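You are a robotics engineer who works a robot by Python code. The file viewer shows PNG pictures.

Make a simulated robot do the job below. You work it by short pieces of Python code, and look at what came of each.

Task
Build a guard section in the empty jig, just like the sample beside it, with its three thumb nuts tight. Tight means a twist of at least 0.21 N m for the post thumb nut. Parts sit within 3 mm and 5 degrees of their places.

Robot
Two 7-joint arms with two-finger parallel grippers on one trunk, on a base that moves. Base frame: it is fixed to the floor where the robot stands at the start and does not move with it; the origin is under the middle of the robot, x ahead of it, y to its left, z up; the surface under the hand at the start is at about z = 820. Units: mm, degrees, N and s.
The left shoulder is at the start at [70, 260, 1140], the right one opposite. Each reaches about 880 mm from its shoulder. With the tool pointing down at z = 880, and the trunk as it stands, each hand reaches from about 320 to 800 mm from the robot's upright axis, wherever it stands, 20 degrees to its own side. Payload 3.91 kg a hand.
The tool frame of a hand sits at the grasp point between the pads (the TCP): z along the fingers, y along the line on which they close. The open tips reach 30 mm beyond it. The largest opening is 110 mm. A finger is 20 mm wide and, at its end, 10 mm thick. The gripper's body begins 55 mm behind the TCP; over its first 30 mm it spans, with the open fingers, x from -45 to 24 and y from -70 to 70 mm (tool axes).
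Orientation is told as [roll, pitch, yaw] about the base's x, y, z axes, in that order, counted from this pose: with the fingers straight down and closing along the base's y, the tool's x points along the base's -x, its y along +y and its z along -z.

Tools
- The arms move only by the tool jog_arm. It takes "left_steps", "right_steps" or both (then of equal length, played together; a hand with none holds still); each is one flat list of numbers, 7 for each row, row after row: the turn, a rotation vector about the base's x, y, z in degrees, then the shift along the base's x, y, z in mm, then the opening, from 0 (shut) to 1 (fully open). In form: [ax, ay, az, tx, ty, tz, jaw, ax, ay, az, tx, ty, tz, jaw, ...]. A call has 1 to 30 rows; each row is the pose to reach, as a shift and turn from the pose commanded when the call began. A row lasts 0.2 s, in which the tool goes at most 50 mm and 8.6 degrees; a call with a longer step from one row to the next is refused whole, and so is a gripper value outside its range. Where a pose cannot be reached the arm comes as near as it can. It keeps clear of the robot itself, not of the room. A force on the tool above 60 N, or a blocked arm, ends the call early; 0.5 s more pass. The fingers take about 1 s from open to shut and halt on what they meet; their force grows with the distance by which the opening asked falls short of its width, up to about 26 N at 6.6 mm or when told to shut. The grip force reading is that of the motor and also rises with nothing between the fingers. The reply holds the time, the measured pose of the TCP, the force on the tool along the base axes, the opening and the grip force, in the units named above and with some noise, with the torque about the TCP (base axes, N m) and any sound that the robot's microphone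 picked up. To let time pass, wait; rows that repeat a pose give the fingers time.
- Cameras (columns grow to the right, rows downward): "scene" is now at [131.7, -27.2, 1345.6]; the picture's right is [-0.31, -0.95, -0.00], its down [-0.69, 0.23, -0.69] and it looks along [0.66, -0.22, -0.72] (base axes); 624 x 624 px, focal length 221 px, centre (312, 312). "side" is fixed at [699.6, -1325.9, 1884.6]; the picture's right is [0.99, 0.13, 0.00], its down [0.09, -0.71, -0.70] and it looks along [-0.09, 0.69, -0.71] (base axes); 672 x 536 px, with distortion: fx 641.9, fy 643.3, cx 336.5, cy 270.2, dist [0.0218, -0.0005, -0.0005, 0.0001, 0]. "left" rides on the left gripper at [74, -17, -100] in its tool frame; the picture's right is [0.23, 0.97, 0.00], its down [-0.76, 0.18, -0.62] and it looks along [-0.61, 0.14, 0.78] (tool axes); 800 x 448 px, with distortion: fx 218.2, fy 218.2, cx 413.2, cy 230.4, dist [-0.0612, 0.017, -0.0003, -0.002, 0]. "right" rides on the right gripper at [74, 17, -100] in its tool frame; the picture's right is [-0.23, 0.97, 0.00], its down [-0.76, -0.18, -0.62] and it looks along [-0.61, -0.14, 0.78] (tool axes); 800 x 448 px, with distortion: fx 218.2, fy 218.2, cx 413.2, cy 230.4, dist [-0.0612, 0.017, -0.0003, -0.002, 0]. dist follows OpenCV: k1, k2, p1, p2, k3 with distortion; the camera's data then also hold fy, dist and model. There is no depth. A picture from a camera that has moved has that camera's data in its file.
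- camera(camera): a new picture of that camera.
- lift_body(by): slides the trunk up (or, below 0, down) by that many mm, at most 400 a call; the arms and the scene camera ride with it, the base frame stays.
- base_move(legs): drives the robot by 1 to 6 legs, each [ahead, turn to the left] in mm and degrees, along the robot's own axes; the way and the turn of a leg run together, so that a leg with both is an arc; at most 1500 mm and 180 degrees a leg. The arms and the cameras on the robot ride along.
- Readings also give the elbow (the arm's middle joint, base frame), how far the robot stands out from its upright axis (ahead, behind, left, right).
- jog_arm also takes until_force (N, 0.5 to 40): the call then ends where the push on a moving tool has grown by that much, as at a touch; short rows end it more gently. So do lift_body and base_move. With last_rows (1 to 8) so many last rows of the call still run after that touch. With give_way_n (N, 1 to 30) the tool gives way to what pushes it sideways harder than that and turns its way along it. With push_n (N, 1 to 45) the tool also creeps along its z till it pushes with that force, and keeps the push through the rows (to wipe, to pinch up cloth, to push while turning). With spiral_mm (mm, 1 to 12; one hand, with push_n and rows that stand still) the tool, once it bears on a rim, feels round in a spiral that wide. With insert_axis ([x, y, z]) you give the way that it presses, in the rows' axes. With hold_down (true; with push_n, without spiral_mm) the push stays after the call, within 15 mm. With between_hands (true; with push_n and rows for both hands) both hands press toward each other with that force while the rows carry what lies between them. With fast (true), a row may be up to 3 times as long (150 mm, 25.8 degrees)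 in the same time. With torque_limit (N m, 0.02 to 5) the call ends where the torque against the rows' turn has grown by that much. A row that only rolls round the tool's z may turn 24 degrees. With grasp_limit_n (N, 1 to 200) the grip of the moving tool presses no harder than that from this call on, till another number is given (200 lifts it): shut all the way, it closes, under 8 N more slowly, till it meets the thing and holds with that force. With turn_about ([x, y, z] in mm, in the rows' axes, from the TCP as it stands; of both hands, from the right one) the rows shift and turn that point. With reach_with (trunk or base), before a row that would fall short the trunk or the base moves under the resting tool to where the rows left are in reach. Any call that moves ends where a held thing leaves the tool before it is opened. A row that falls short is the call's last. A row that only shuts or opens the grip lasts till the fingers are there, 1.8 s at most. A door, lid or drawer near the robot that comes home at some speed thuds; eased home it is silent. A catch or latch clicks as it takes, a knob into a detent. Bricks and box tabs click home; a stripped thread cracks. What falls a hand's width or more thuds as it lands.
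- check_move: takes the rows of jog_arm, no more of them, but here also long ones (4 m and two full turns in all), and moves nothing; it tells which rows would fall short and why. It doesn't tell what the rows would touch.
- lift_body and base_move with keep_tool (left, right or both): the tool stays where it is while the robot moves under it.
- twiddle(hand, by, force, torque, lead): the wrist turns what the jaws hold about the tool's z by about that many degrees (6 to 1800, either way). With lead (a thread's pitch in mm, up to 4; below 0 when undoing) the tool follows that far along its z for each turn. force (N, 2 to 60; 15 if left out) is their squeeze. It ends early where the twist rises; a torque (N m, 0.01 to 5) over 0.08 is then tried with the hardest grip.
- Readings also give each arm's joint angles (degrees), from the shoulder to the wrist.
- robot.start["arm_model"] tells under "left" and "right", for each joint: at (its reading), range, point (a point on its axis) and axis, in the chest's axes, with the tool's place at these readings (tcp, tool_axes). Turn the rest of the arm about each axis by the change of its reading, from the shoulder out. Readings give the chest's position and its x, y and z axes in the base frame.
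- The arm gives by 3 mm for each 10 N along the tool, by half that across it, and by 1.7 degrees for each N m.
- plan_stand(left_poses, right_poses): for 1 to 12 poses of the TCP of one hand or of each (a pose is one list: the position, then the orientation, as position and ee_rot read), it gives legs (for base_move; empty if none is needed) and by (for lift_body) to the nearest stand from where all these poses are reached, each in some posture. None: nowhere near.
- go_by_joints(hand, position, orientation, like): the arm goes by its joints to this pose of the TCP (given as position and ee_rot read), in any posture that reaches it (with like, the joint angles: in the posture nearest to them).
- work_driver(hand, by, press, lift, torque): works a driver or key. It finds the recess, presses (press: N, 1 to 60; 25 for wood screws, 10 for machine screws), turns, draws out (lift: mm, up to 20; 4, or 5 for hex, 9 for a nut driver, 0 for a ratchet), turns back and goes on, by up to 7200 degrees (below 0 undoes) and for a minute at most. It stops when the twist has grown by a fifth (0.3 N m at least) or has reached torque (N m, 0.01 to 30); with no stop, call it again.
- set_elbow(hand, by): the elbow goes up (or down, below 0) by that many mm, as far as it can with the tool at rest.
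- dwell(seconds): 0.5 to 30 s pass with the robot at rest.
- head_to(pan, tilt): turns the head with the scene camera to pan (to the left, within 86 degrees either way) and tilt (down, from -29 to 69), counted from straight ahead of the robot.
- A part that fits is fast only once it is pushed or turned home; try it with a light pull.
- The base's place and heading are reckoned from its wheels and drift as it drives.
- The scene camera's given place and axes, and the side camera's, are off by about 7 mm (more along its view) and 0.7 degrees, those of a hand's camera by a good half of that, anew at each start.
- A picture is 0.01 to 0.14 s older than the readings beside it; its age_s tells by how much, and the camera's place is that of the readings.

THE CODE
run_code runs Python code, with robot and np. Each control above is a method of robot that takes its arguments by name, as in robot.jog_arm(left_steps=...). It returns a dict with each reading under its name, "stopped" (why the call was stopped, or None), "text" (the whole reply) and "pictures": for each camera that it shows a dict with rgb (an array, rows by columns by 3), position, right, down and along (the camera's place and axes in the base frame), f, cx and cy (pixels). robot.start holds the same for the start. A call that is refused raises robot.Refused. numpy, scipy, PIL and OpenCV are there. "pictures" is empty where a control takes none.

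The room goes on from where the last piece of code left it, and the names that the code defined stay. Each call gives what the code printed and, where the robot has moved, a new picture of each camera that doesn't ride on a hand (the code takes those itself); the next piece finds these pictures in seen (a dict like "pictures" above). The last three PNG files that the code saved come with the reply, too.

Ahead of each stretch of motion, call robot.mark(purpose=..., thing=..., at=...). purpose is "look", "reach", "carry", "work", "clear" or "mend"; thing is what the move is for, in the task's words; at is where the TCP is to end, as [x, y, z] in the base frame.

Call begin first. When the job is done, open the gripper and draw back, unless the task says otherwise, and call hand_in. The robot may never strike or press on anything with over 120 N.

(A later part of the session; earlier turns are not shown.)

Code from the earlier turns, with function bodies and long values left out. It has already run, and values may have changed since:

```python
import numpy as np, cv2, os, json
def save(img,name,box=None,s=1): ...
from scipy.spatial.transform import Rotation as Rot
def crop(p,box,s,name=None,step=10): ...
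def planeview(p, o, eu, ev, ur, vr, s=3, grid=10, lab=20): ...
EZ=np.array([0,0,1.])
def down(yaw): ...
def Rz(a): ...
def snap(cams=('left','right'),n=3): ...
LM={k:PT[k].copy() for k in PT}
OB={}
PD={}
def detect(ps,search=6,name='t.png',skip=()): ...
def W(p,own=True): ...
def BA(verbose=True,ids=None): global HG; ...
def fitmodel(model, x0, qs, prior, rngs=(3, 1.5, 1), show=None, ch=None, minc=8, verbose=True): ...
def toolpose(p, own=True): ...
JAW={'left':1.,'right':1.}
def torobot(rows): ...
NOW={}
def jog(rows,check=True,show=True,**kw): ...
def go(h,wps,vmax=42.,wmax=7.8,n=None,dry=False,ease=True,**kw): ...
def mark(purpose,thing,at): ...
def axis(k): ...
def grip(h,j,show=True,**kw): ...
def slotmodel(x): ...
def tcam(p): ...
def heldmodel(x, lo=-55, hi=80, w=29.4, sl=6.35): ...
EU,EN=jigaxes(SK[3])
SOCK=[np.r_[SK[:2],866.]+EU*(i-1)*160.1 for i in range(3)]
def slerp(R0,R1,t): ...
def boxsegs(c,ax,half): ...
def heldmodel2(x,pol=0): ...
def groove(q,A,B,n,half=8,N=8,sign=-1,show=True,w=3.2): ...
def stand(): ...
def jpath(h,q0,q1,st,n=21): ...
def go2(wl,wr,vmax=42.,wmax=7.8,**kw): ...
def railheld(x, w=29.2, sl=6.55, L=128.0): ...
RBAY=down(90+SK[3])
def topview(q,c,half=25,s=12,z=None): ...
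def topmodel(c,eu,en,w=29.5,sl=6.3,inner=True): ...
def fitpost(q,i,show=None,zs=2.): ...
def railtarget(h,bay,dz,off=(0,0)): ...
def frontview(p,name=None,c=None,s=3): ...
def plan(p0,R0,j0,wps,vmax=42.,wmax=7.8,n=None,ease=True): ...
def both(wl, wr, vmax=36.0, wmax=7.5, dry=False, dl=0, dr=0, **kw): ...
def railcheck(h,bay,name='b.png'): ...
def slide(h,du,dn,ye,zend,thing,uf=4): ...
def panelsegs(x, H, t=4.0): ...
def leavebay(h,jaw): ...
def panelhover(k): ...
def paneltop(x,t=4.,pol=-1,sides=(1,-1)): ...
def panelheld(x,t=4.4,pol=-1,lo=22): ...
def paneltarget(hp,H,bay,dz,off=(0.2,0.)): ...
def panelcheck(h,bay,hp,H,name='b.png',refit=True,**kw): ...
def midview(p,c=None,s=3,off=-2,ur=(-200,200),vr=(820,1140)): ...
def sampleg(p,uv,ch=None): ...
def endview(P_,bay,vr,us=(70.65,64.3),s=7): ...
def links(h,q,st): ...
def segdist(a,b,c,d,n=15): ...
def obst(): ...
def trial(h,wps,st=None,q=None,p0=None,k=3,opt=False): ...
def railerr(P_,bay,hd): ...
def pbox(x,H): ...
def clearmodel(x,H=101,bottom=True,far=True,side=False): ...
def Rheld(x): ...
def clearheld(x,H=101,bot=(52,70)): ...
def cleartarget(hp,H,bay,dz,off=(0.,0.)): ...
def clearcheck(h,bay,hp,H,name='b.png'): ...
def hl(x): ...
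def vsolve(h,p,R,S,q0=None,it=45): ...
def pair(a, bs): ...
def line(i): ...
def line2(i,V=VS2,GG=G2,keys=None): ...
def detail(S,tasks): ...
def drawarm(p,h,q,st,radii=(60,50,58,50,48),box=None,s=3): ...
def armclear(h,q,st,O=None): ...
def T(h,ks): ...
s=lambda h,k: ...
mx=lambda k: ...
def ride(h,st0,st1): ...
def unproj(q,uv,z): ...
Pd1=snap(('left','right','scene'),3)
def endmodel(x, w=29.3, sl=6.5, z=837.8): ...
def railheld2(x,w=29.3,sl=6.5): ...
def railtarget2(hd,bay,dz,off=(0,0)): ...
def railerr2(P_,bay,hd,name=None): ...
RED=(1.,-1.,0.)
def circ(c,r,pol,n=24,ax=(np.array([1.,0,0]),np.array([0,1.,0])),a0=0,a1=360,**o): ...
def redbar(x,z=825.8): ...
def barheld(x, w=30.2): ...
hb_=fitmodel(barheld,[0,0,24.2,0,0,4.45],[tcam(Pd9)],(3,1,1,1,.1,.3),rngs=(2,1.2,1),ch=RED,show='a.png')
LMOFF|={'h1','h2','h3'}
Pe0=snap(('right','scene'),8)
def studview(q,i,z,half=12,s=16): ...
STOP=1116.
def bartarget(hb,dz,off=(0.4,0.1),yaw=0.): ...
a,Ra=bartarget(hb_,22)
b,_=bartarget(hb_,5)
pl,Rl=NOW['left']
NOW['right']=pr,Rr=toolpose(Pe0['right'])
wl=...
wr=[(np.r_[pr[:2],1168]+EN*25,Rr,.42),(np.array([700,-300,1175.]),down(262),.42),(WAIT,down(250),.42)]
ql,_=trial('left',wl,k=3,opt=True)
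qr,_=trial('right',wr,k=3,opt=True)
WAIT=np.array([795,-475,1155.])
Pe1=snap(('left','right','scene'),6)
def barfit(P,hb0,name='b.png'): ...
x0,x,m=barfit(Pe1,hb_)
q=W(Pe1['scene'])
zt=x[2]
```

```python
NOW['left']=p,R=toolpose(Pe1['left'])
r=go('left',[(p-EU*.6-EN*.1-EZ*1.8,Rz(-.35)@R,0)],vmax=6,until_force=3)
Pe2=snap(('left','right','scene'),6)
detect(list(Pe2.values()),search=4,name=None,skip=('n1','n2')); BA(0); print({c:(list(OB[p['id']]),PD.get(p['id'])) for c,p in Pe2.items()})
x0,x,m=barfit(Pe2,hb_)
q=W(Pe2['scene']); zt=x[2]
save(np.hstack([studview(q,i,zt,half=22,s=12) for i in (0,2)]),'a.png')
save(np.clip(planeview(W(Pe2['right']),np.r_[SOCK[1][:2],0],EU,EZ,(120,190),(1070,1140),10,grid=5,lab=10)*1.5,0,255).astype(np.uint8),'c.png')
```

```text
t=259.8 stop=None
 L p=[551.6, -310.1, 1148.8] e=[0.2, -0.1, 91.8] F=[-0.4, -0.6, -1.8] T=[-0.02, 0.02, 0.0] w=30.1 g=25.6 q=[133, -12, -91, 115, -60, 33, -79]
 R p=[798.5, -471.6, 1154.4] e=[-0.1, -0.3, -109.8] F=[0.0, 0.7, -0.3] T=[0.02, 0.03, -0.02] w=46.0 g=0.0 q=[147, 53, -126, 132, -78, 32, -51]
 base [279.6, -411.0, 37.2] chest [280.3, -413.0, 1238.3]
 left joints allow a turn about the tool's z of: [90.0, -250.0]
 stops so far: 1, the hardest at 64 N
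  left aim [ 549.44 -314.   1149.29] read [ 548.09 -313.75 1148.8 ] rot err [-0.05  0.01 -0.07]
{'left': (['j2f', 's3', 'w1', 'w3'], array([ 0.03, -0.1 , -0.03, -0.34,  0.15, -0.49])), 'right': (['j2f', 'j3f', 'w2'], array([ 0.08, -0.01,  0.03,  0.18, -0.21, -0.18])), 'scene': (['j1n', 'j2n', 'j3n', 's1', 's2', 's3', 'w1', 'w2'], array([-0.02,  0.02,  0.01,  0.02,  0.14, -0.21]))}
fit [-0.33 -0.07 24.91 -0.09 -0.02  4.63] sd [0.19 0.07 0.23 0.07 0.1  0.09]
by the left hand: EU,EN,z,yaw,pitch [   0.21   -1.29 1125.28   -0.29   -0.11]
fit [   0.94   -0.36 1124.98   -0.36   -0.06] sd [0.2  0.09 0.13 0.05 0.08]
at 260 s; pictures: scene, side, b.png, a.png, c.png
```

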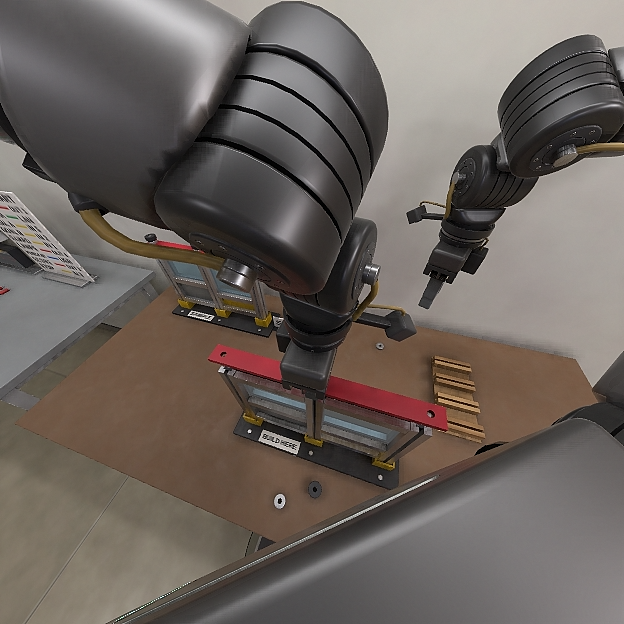

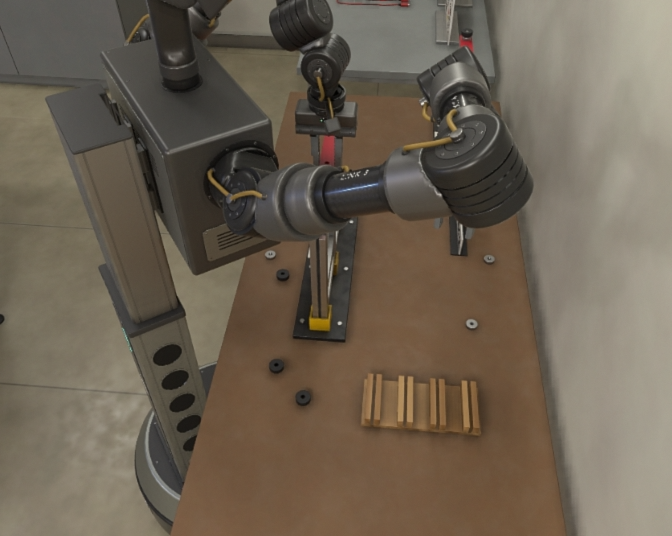

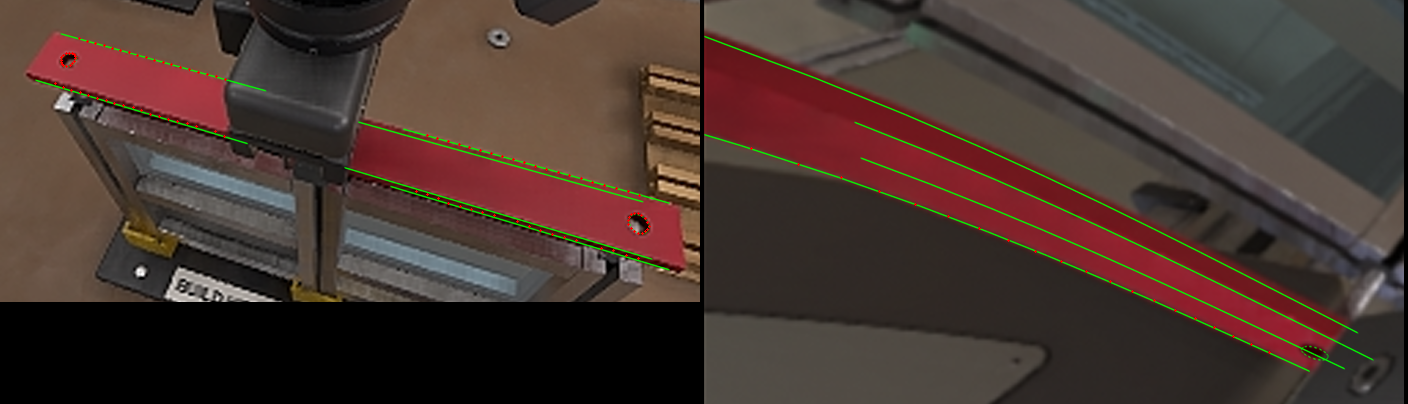

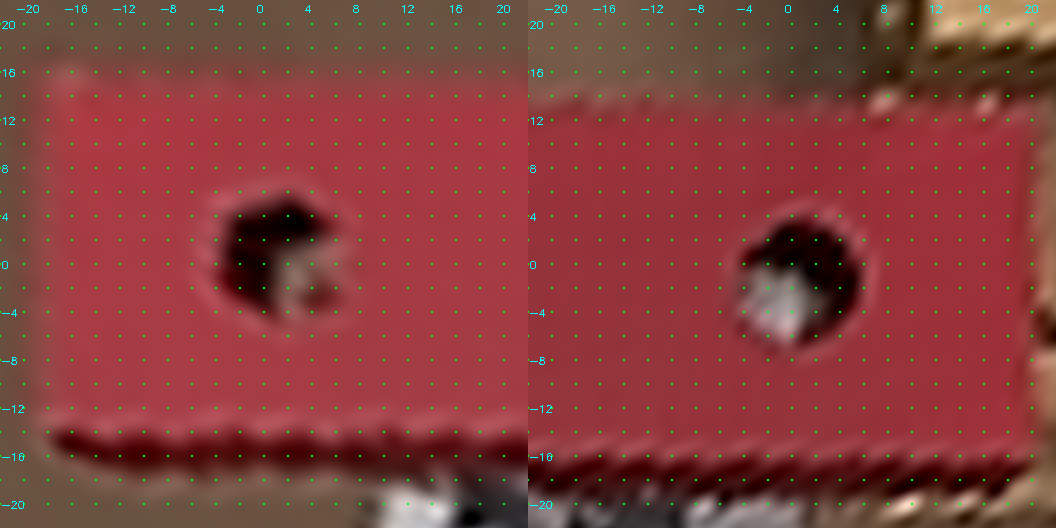

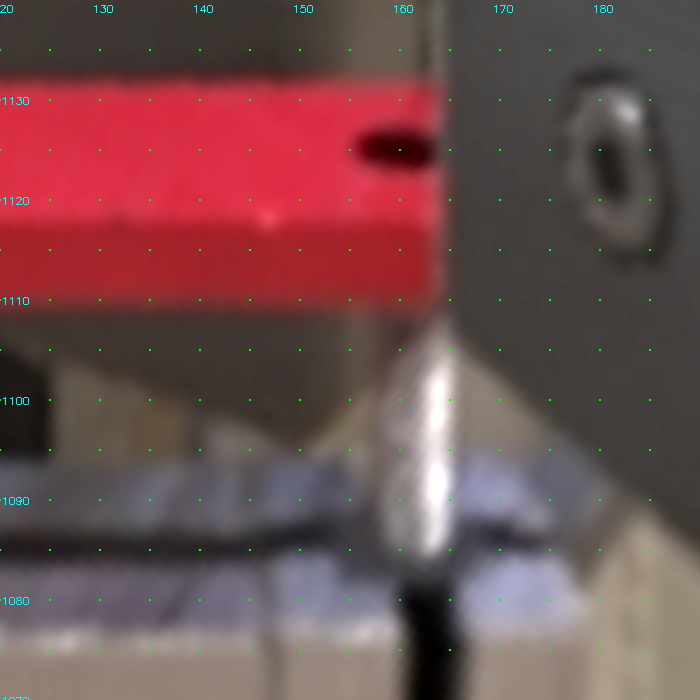

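```python
NOW['left']=p,R=toolpose(Pe2['left']); R1=Rz(.13)@R
r=go('left',[(p+EN*.6-EZ*1.2,R1,0),(p+EN*.6-EZ*9,R1,0)],vmax=2,until_force=2.5)
Pe3=snap(('left','right','scene'),5)
detect(list(Pe3.values()),search=4,name=None,skip=('n1','n2')); BA(0)
x0,x,m=barfit(Pe3,hb_,None)
q=W(Pe3['scene']); zt=x[2]
save(np.hstack([studview(q,i,zt,half=22,s=12) for i in (0,2)]+[studview(W(Pe3['left']),1,zt,half=22,s=12)]),'a.png')
save(np.clip(planeview(W(Pe3['right']),np.r_[SOCK[1][:2],0],EU,EZ,(-20,190),(1070,1140),6,grid=5,lab=10)*1.5,0,255).astype(np.uint8),'c.png')
```

```text
t=261.3 stop=None
 L p=[554.2, -310.6, 1140.9] e=[0.2, -0.1, 91.9] F=[-0.1, 0.0, -1.4] T=[-0.03, 0.01, -0.02] w=30.1 g=26.0 q=[133, -13, -92, 115, -59, 32, -79]
 R p=[798.6, -471.8, 1154.3] e=[-0.1, -0.3, -109.8] F=[1.0, -0.3, -0.5] T=[0.01, 0.03, 0.04] w=46.0 g=0.1 q=[147, 53, -126, 132, -78, 32, -51]
 base [279.6, -411.0, 37.2] chest [280.4, -413.2, 1238.3]
 left joints allow a turn about the tool's z of: [100.0, -250.0]
 stops so far: 1, the hardest at 64 N
  left aim [ 548.95 -313.69 1140.04] read [ 550.7  -314.26 1140.9 ] rot err [0.01 0.08 0.1 ]
fit [-0.37 -0.09 24.82 -0.08 -0.02  4.51] sd [0.16 0.07 0.24 0.06 0.1  0.04]
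by the left hand: EU,EN,z,yaw,pitch [   0.37   -0.07 1117.48   -0.24   -0.15]
fit [   0.9     0.59 1116.86   -0.33   -0.12] sd [0.17 0.09 0.11 0.04 0.07]
at 261 s; pictures: scene, side, a.png, c.png
```

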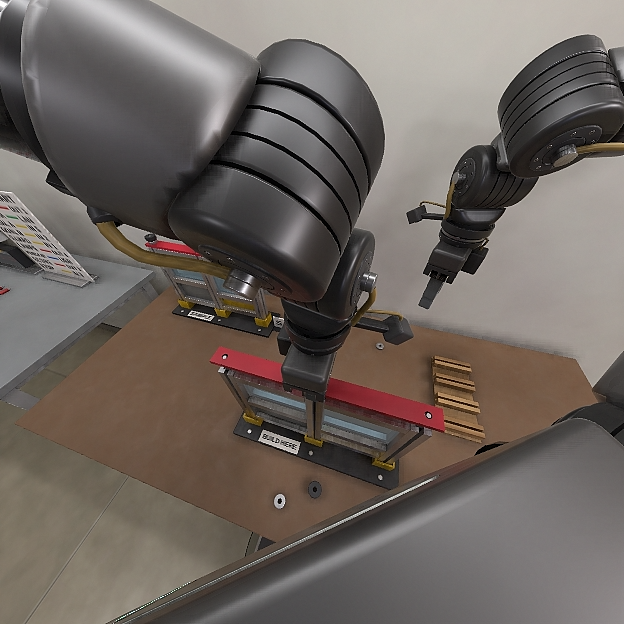

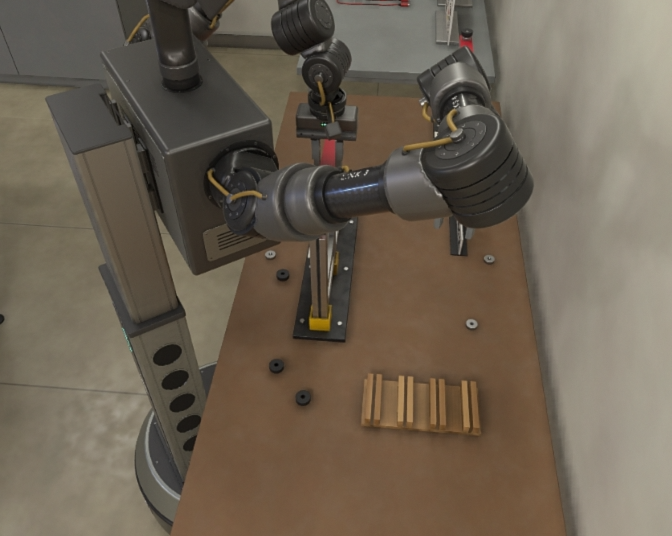

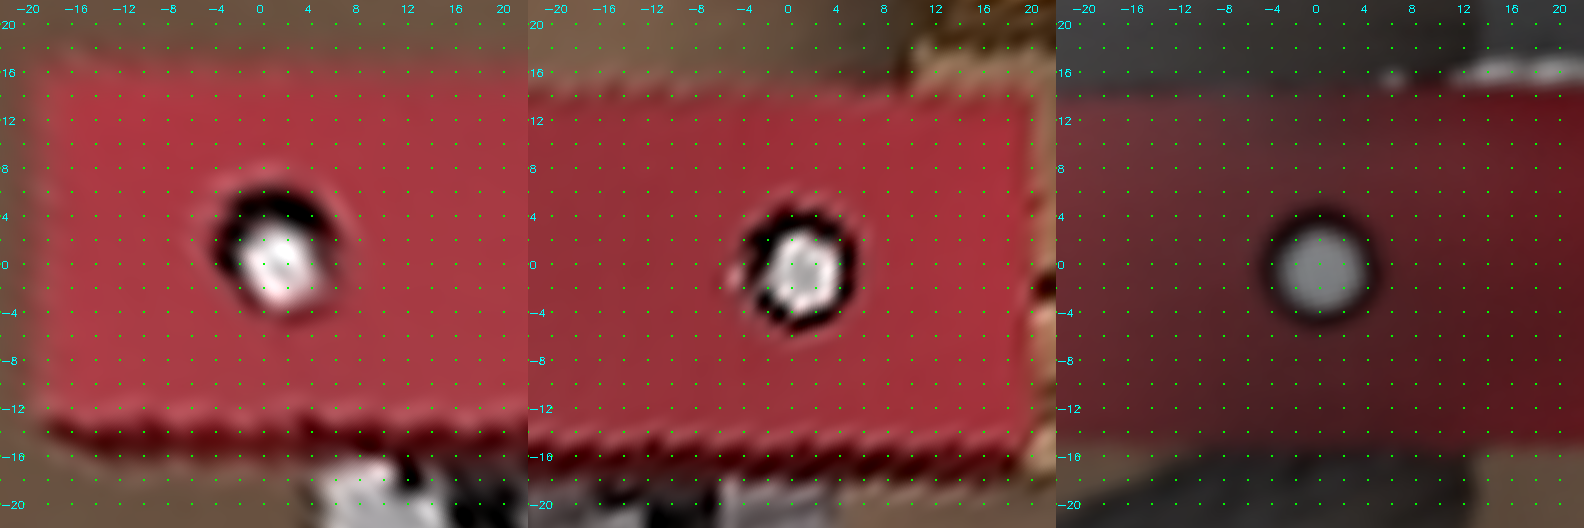

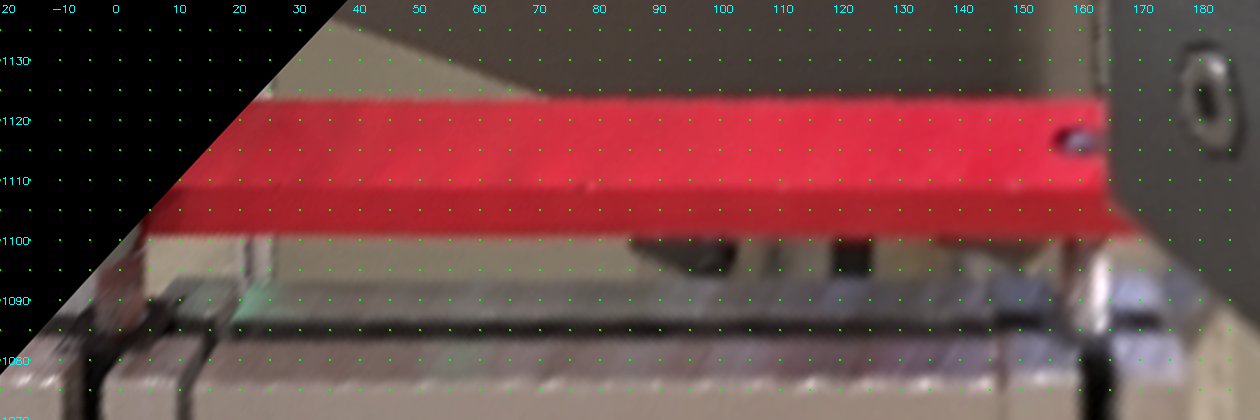

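```python
NOW['left']=p,R=toolpose(Pe3['left'])
mark('carry','red bar',np.r_[p[:2],1117])
r=go('left',[(np.r_[p[:2],1114.5]-EN*.3,R,0)],vmax=3.5,until_force=5)
Pe4=snap(('left','right','scene'),5)
detect(list(Pe4.values()),search=4,name=None,skip=('n1','n2')); BA(0)
x0,x,m=barfit(Pe4,hb_,None)
save(np.clip(planeview(W(Pe4['right']),np.r_[SOCK[1][:2],0]+EN*15,EU,EZ,(-20,190),(1070,1140),6,grid=5,lab=10)*1.5,0,255).astype(np.uint8),'c.png')
```

```text
t=263.7 stop=stopped in row 9 (left hand): the force on the tool changed by as much as was asked; the commanded pose now lies on the row's line, as far along as the tool got
 L p=[554.4, -310.5, 1116.2] e=[0.2, 0.0, 91.9] F=[0.3, -1.3, -2.5] T=[0.0, 0.01, -0.01] w=30.1 g=26.0 q=[131, -14, -94, 116, -58, 28, -78]
 R p=[797.9, -472.3, 1154.2] e=[-0.1, -0.3, -109.8] F=[0.0, 0.2, 0.4] T=[-0.02, -0.01, -0.02] w=46.0 g=0.1 q=[147, 53, -126, 132, -78, 32, -51]
 base [279.6, -411.0, 37.2] chest [280.5, -413.2, 1238.3]
 left joints allow a turn about the tool's z of: [90.0, -250.0]
 stops so far: 1, the hardest at 64 N
 stopped in row 9 (left hand): the force on the tool changed by as much as was asked; the commanded pose now lies on the row's line, as far along as the tool got
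  left aim [ 549.32 -313.85 1114.5 ] read [ 550.86 -314.14 1116.2 ] rot err [-0.13 -0.04  0.17]
fit [-0.39 -0.11 25.04  0.07 -0.02  4.52] sd [0.25 0.08 0.24 0.06 0.1  0.05]
by the left hand: EU,EN,z,yaw,pitch [   0.6     0.25 1093.96   -0.25   -0.06]
fit [   1.29    1.09 1094.07   -0.34    0.21] sd [0.31 0.1  0.15 0.05 0.09]
at 264 s; pictures: scene, side, c.png
```

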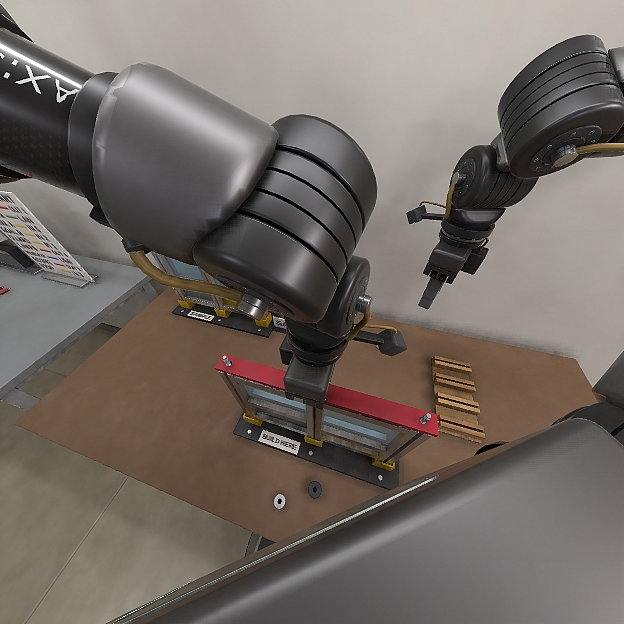

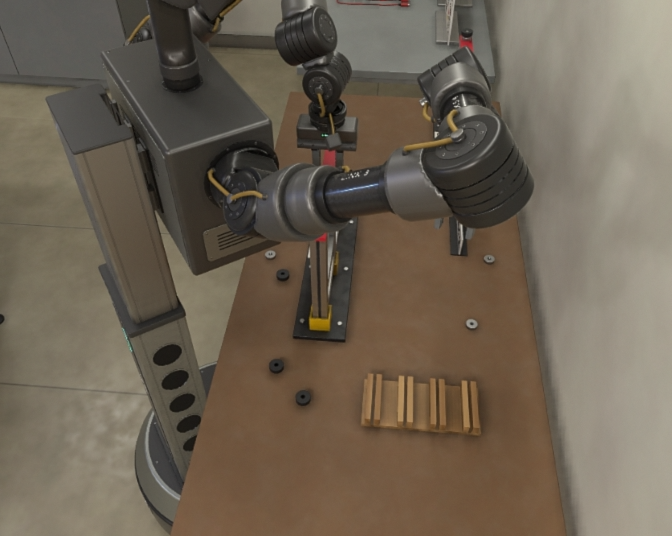

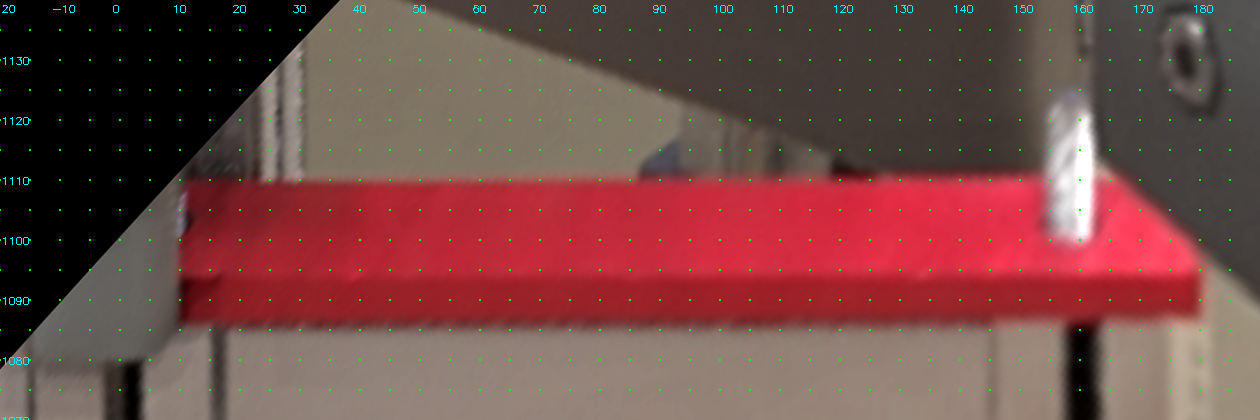

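```python
mark('clear','red bar',[470,80,1180])
r=grip('left',.42,show=False)
NOW['left']=pl,Rl=toolpose(Pe4['left']); NOW['right']=pr,Rr=toolpose(Pe4['right'])
wl=[(np.r_[pl[:2],1150],Rl,.42,18),(np.array([545,-280,1180.]),Rl,.42),(np.array([505,-80,1185.]),down(100),.40),(np.array([470,80,1180.]),down(112),.38)]
pw=np.r_[LM['w2'][:2],880]; Rw=down(250)
wr=[(np.array([855,-440,1010.]),Rw,.38),(pw+EZ*45,Rw,.38),(pw,Rw,.38,16)]
trial('left',wl,k=4,opt=True); trial('right',wr,k=3,opt=True)
mark('reach','washer',pw)
r=both(wl,wr)
Pf0=snap(('right',),6)['right']
detect([Pf0],search=5,name=None); BA(0); print(list(OB[Pf0['id']]),PD.get(Pf0['id']))
save(crop(Pf0,(340,130,490,260),8,step=0),'a.png')
```

```text
[ 550 -314 1126] [133 -14 -94 117 -56  30 -78] m 9 j2 err 0.0 self 59 (60, 'fl/post1')
   [ 539 -244 1182] [139  -1 -97 120 -54  38 -85] m 22 j2 err 0.0 self 83 (129, 'fl/post1')
   [ 506  -84 1185] [ 141   19 -111  126  -58   37  -99] m 18 j4 err 0.0 self 152 (135, 'fl/post0')
   [ 473   66 1181] [ 143   33 -127  118  -66   36 -119] m 18 j5 err 0.0 self 237 (229, 'fl/post0')
   [ 470   80 1180] [ 143   34 -128  117  -67   36 -120] m 17 j5 err 0.0 self 239 (240, 'fl/post0')
   [ 804 -470 1138] [ 147   51 -132  131  -73   28  -52] m 11 j5 err 0.0 self 249 (181, 'upper/post2')
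   [ 848 -444 1036] [ 126   51 -130  123  -70   13  -57] m 14 j5 err 0.0 self 285 (162, 'upper/post2')
   [ 871 -432  943] [ 109   50 -126  113  -66    3  -63] m 18 j5 err 0.0 self 291 (144, 'upper/post2')
   [ 872 -431  896] [ 100   50 -124  110  -63   -2  -65] m 21 j5 err 0.0 self 293 (136, 'upper/post2')
   [ 872 -431  880] [  97   50 -123  108  -63   -4  -66] m 21 j5 err 0.0 self 293 (133, 'upper/post2')
{'left': 16, 'right': 12}
t=267.9 stop=None
 L p=[475.7, 83.0, 1179.6] e=[0.0, 0.1, 111.9] F=[0.2, -0.3, -0.3] T=[0.01, -0.02, 0.02] w=41.9 g=0.0 q=[139, 36, -122, 116, -73, 34, -121]
 R p=[875.6, -428.6, 880.1] e=[-0.3, 0.1, -110.3] F=[-0.4, 0.6, 0.1] T=[-0.01, -0.02, -0.02] w=42.5 g=0.0 q=[98, 50, -124, 108, -62, -3, -66]
 base [279.6, -411.0, 37.2] chest [278.2, -412.8, 1239.6]
 left joints allow a turn about the tool's z of: [50.0, -290.0]
 right joints allow a turn about the tool's z of: [240.0, -110.0]
 stops so far: 1, the hardest at 64 N
  left aim [ 470.   80. 1180.] read [ 471.27   79.19 1179.6 ] rot err [-0.09 -0.04  0.02]
  right aim [ 871.69 -430.92  880.  ] read [ 872.27 -431.55  880.1 ] rot err [ 0.2   0.25 -0.18]
['j2f', 'w2'] [ 0.02 -0.04  0.01 -0.44 -0.34 -0.17]
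at 268 s; pictures: scene, side, a.png
```

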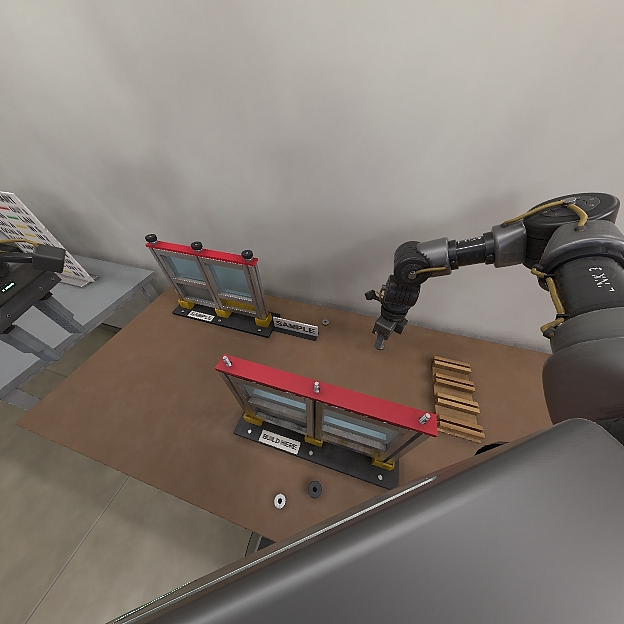

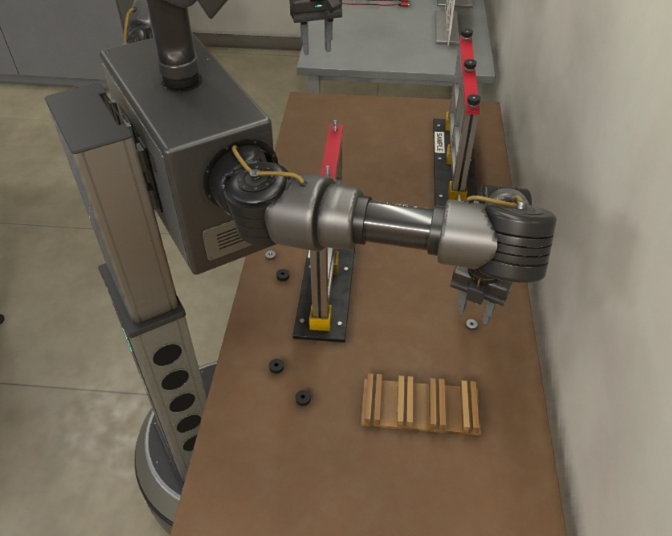

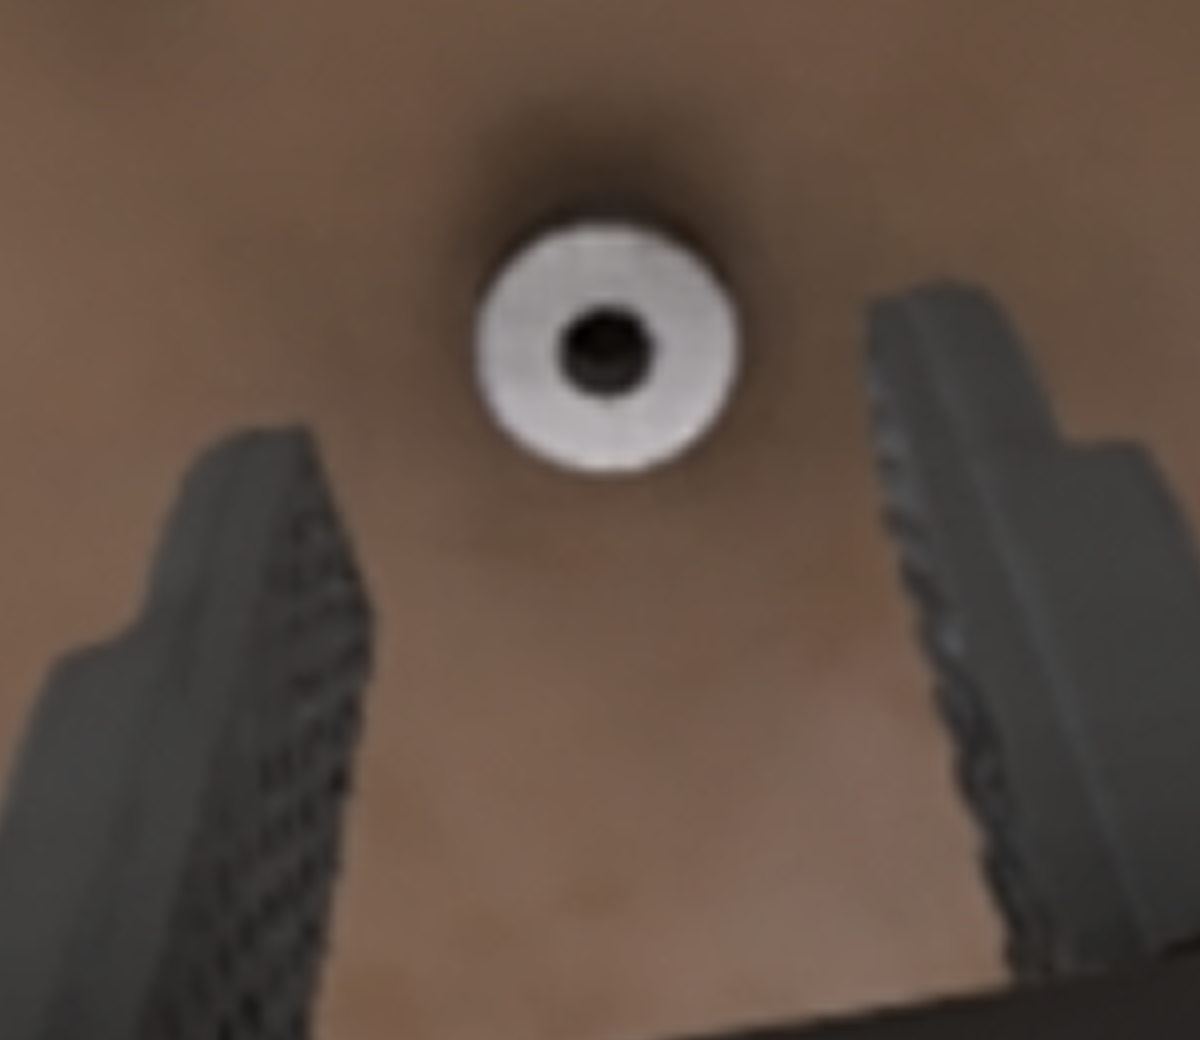

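```python
def washer(x,z=825.): 
    c=np.r_[x[:2],z]; return circ(c,x[2],-1,36)+circ(c,x[3],1,20)
def washheld(x):
    c=np.array(x[:3]); return circ(c,12.5*WS,-1,12,a0=-55,a1=55)+circ(c,12.5*WS,-1,12,a0=130,a1=230)+circ(c,x[3],1,20)
def pickdown(h,P_,xy,jaw,thing,zend=848.):
    NOW[h]=p,R=toolpose(P_); Rv=down(np.degrees(np.arctan2(-R[0,1],R[1,1]))); pg=np.r_[xy,zend]
    mark('reach',thing,pg)
    rows=plan(p,R,JAW[h],[(pg+EZ*5,Rv,jaw,5),(pg,Rv,jaw,1.6)],5.,7.8)
    return jog({h:rows},until_force=2.5)
xw=fitmodel(washer,[871.7,-430.9,12.5,4.5],[W(Pf0)],(3,3,1,1),rngs=(2,1,1),show='a.png'); WS=xw[2]/12.5
print(toolpose(Pf0), down(250))
```

```text
fit [ 871.54 -431.5    11.91    4.33] sd [0.05 0.05 0.04 0.06]
(array([ 871.93, -430.77,  880.24]), array([[ 0.34,  0.94, -0.  ],
       [ 0.94, -0.34,  0.  ],
       [ 0.  , -0.01, -1.  ]])) [[ 0.34  0.94  0.  ]
 [ 0.94 -0.34  0.  ]
 [ 0.    0.   -1.  ]]
at 268 s; pictures: a.png
```

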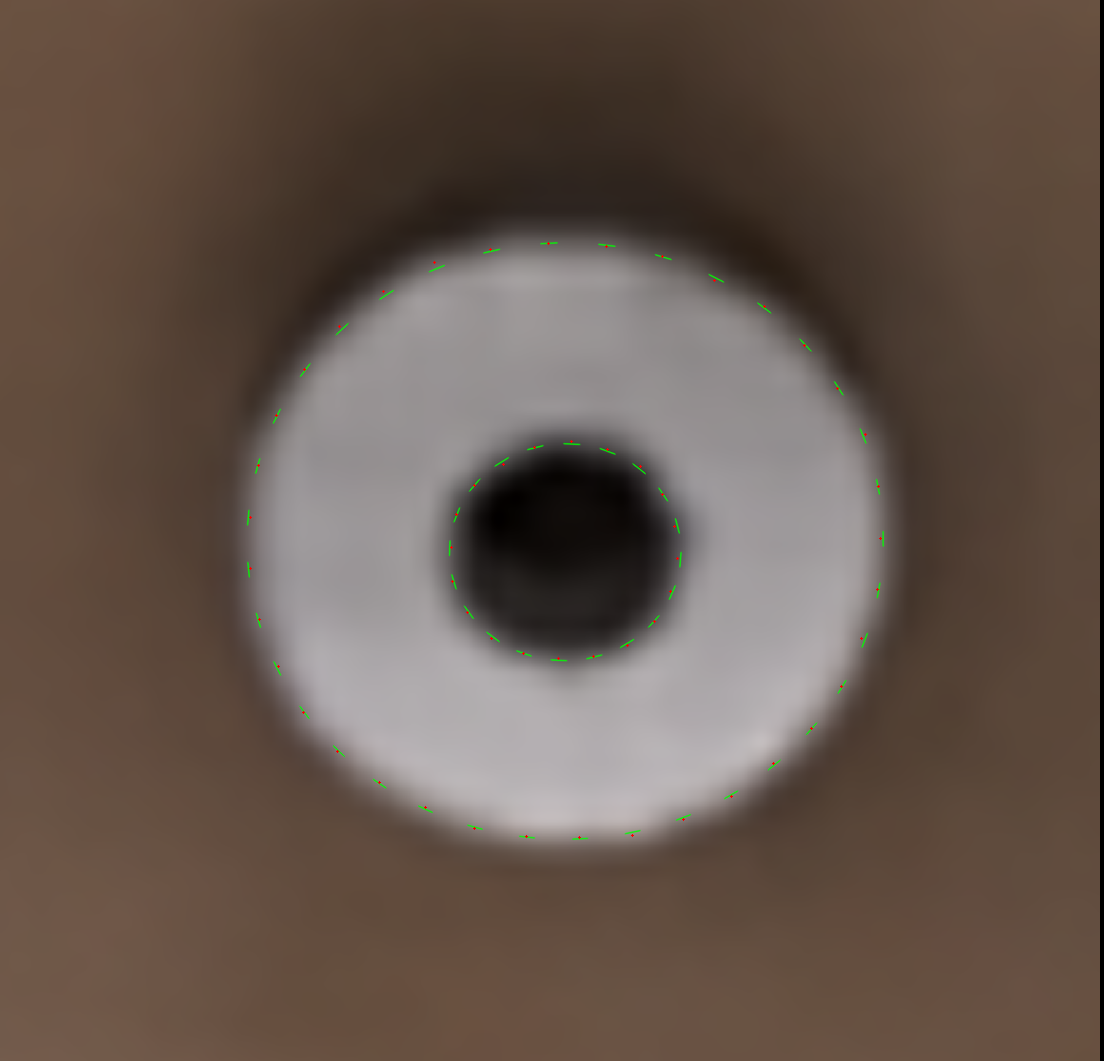

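```python
r=pickdown('right',Pf0,xw[:2],.38,'washer')
r=grip('right',0); LMOFF.add('w2')
Pf1=snap(('right',),6)['right']
hw=fitmodel(washheld,[0,0,24.3,4.33],[tcam(Pf1)],(3,1,1,.2),rngs=(2,1,1),show='a.png')
```

```text
t=270.5 stop=stopped in row 10 (right hand): the force on the tool changed by as much as was asked; the commanded pose now lies on the row's line, as far along as the tool got
 L p=[475.5, 83.0, 1179.5] e=[0.0, 0.0, 111.9] F=[0.0, 0.0, 0.2] T=[0.0, -0.01, -0.01] w=41.9 g=0.0 q=[139, 36, -122, 116, -73, 34, -121]
 R p=[873.5, -430.5, 850.3] e=[0.2, -0.3, -110.3] F=[-0.5, 0.3, 0.6] T=[-0.02, 0.01, 0.05] w=42.5 g=0.2 q=[94, 49, -124, 106, -59, -6, -68]
 base [279.6, -411.0, 37.2] chest [278.0, -412.8, 1239.6]
 right joints allow a turn about the tool's z of: [240.0, -110.0]
 stops so far: 1, the hardest at 64 N
 stopped in row 10 (right hand): the force on the tool changed by as much as was asked; the commanded pose now lies on the row's line, as far along as the tool got
  right aim [ 871.54 -431.5   848.  ] read [ 870.13 -433.41  850.3 ] rot err [-0.35 -0.08 -0.02]
t=271.3 stop=None
 L p=[475.5, 83.0, 1179.6] e=[-0.1, 0.0, 111.9] F=[-0.3, -0.5, 0.6] T=[0.03, -0.02, -0.03] w=41.9 g=0.0 q=[139, 36, -122, 116, -73, 34, -121]
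 R p=[873.5, -430.4, 850.3] e=[0.3, -0.2, -110.3] F=[1.3, 0.6, 0.4] T=[0.0, 0.02, 0.0] w=22.8 g=25.9 q=[94, 49, -124, 106, -59, -6, -68]
 base [279.6, -411.0, 37.2] chest [278.1, -412.8, 1239.6]
 left_mean force: [-0.07, -0.14, 0.4]
 right_mean force: [-0.24, 0.06, 0.32]
 right joints allow a turn about the tool's z of: [240.0, -110.0]
 stops so far: 1, the hardest at 64 N
  right aim [ 870.13 -433.41  850.3 ] read [ 870.13 -433.31  850.3 ] rot err [ 0.06 -0.13  0.  ]
fit [ 0.68 -0.21 24.23  4.43] sd [0.27 0.08 0.49 0.05]
at 271 s; pictures: scene, side, a.png
```

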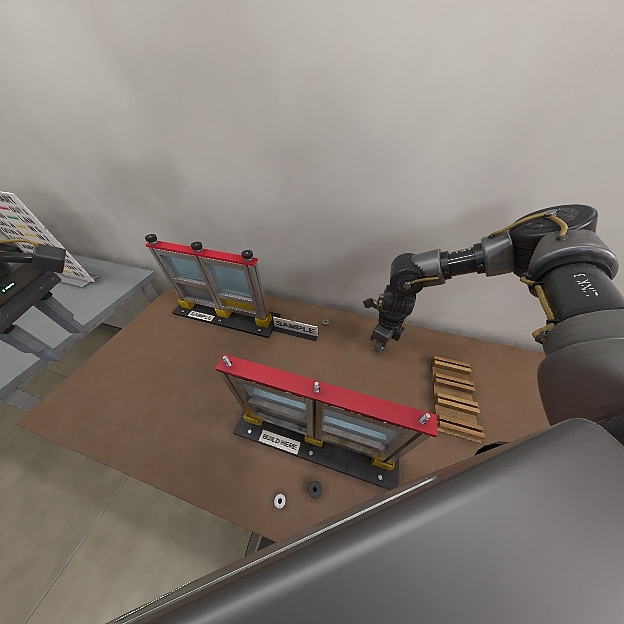

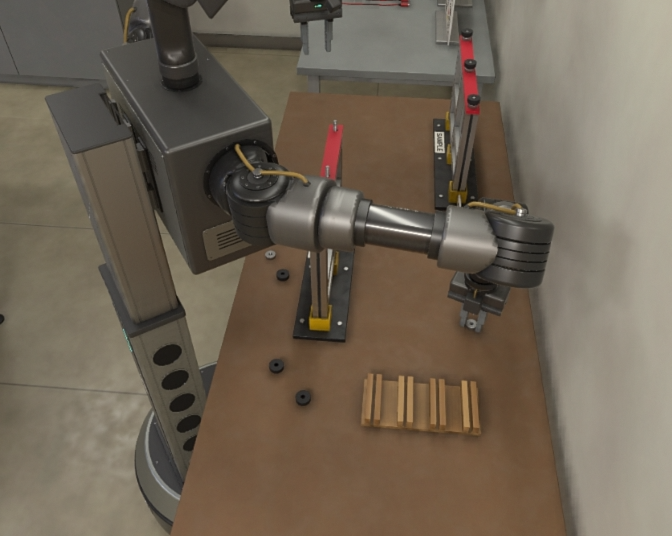

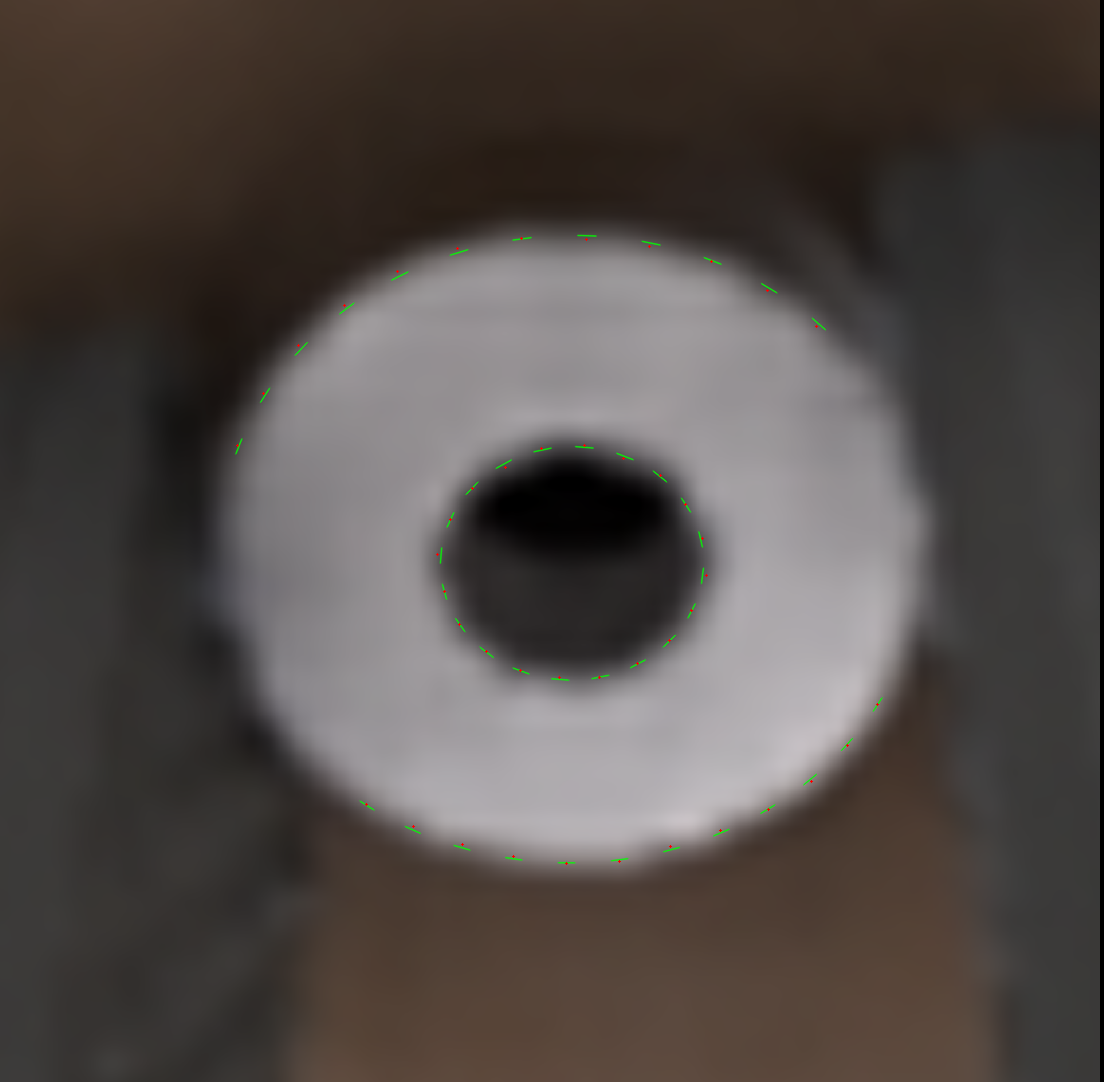

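```python
Pf2=snap(('scene','left'),8)
detect(list(Pf2.values()),search=4,name=None); BA(0)
q=W(Pf2['scene'])
save(np.vstack([np.hstack([studview(q,i,z,half=22,s=10) for i in (0,1,2)]) for z in (1116,1094)]),'a.png')
def onstud(hh,i,dz,R,thick=7.4,off=(0.5,0.2)):
    return np.r_[SOCK[i][:2],STOP+dz]+EU*off[0]+EN*off[1]-R@np.array([hh[0],hh[1],hh[2]+thick])
pr,Rr=NOW['right']; Rw=down(250)
b=onstud(hw,0,3,Rw,off=(.6,.6)); print(b)
wr=[(pr+EZ*20,Rr,0,14),(np.array([855,-415,980.]),Rw,0),(np.array([770,-330,1130.]),Rw,0),(np.array([640,-215,1182.]),Rw,0),(b+EZ*22+EN*4,Rw,0,22),(b,Rw,0,8)]
trial('right',wr,k=3,opt=True); go('right',wr,dry=True);
```

```text
[ 544.08 -154.98 1150.63]
   [ 870 -433  861] [  94   50 -122  107  -62   -5  -68] m 22 j5 err 0.0 self 293 (129, 'upper/post2')
   [ 864 -426  932] [ 106   50 -124  113  -66    1  -62] m 18 j5 err 0.0 self 291 (141, 'upper/post2')
   [ 833 -391 1043] [ 124   43 -127  120  -67   15  -50] m 17 j5 err 0.0 self 268 (157, 'upper/post2')
   [ 772 -332 1128] [ 135   31 -124  122  -64   27  -37] m 20 j5 err 0.0 self 234 (166, 'upper/post2')
   [ 690 -256 1173] [ 138   17 -116  119  -58   36  -22] m 25 j4 err 0.0 self 192 (165, 'fl/post1')
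   [ 626 -205 1182] [ 139    7 -111  114  -55   38  -13] m 29 j5 err 0.0 self 161 (140, 'fl/post0')
   [ 574 -169 1179] [ 138   -1 -108  110  -54   39   -7] m 22 j2 err 0.0 self 143 (116, 'fl/post0')
   [ 545 -155 1163] [ 136   -5 -106  109  -54   37   -3] m 18 j2 err 0.0 self 131 (96, 'fl/post0')
   [ 544 -155 1151] [ 135   -6 -106  110  -54   35   -2] m 17 j2 err 0.0 self 133 (84, 'fl/post0')
24 rows every row is in reach
at 271 s; pictures: scene, side, a.png
```

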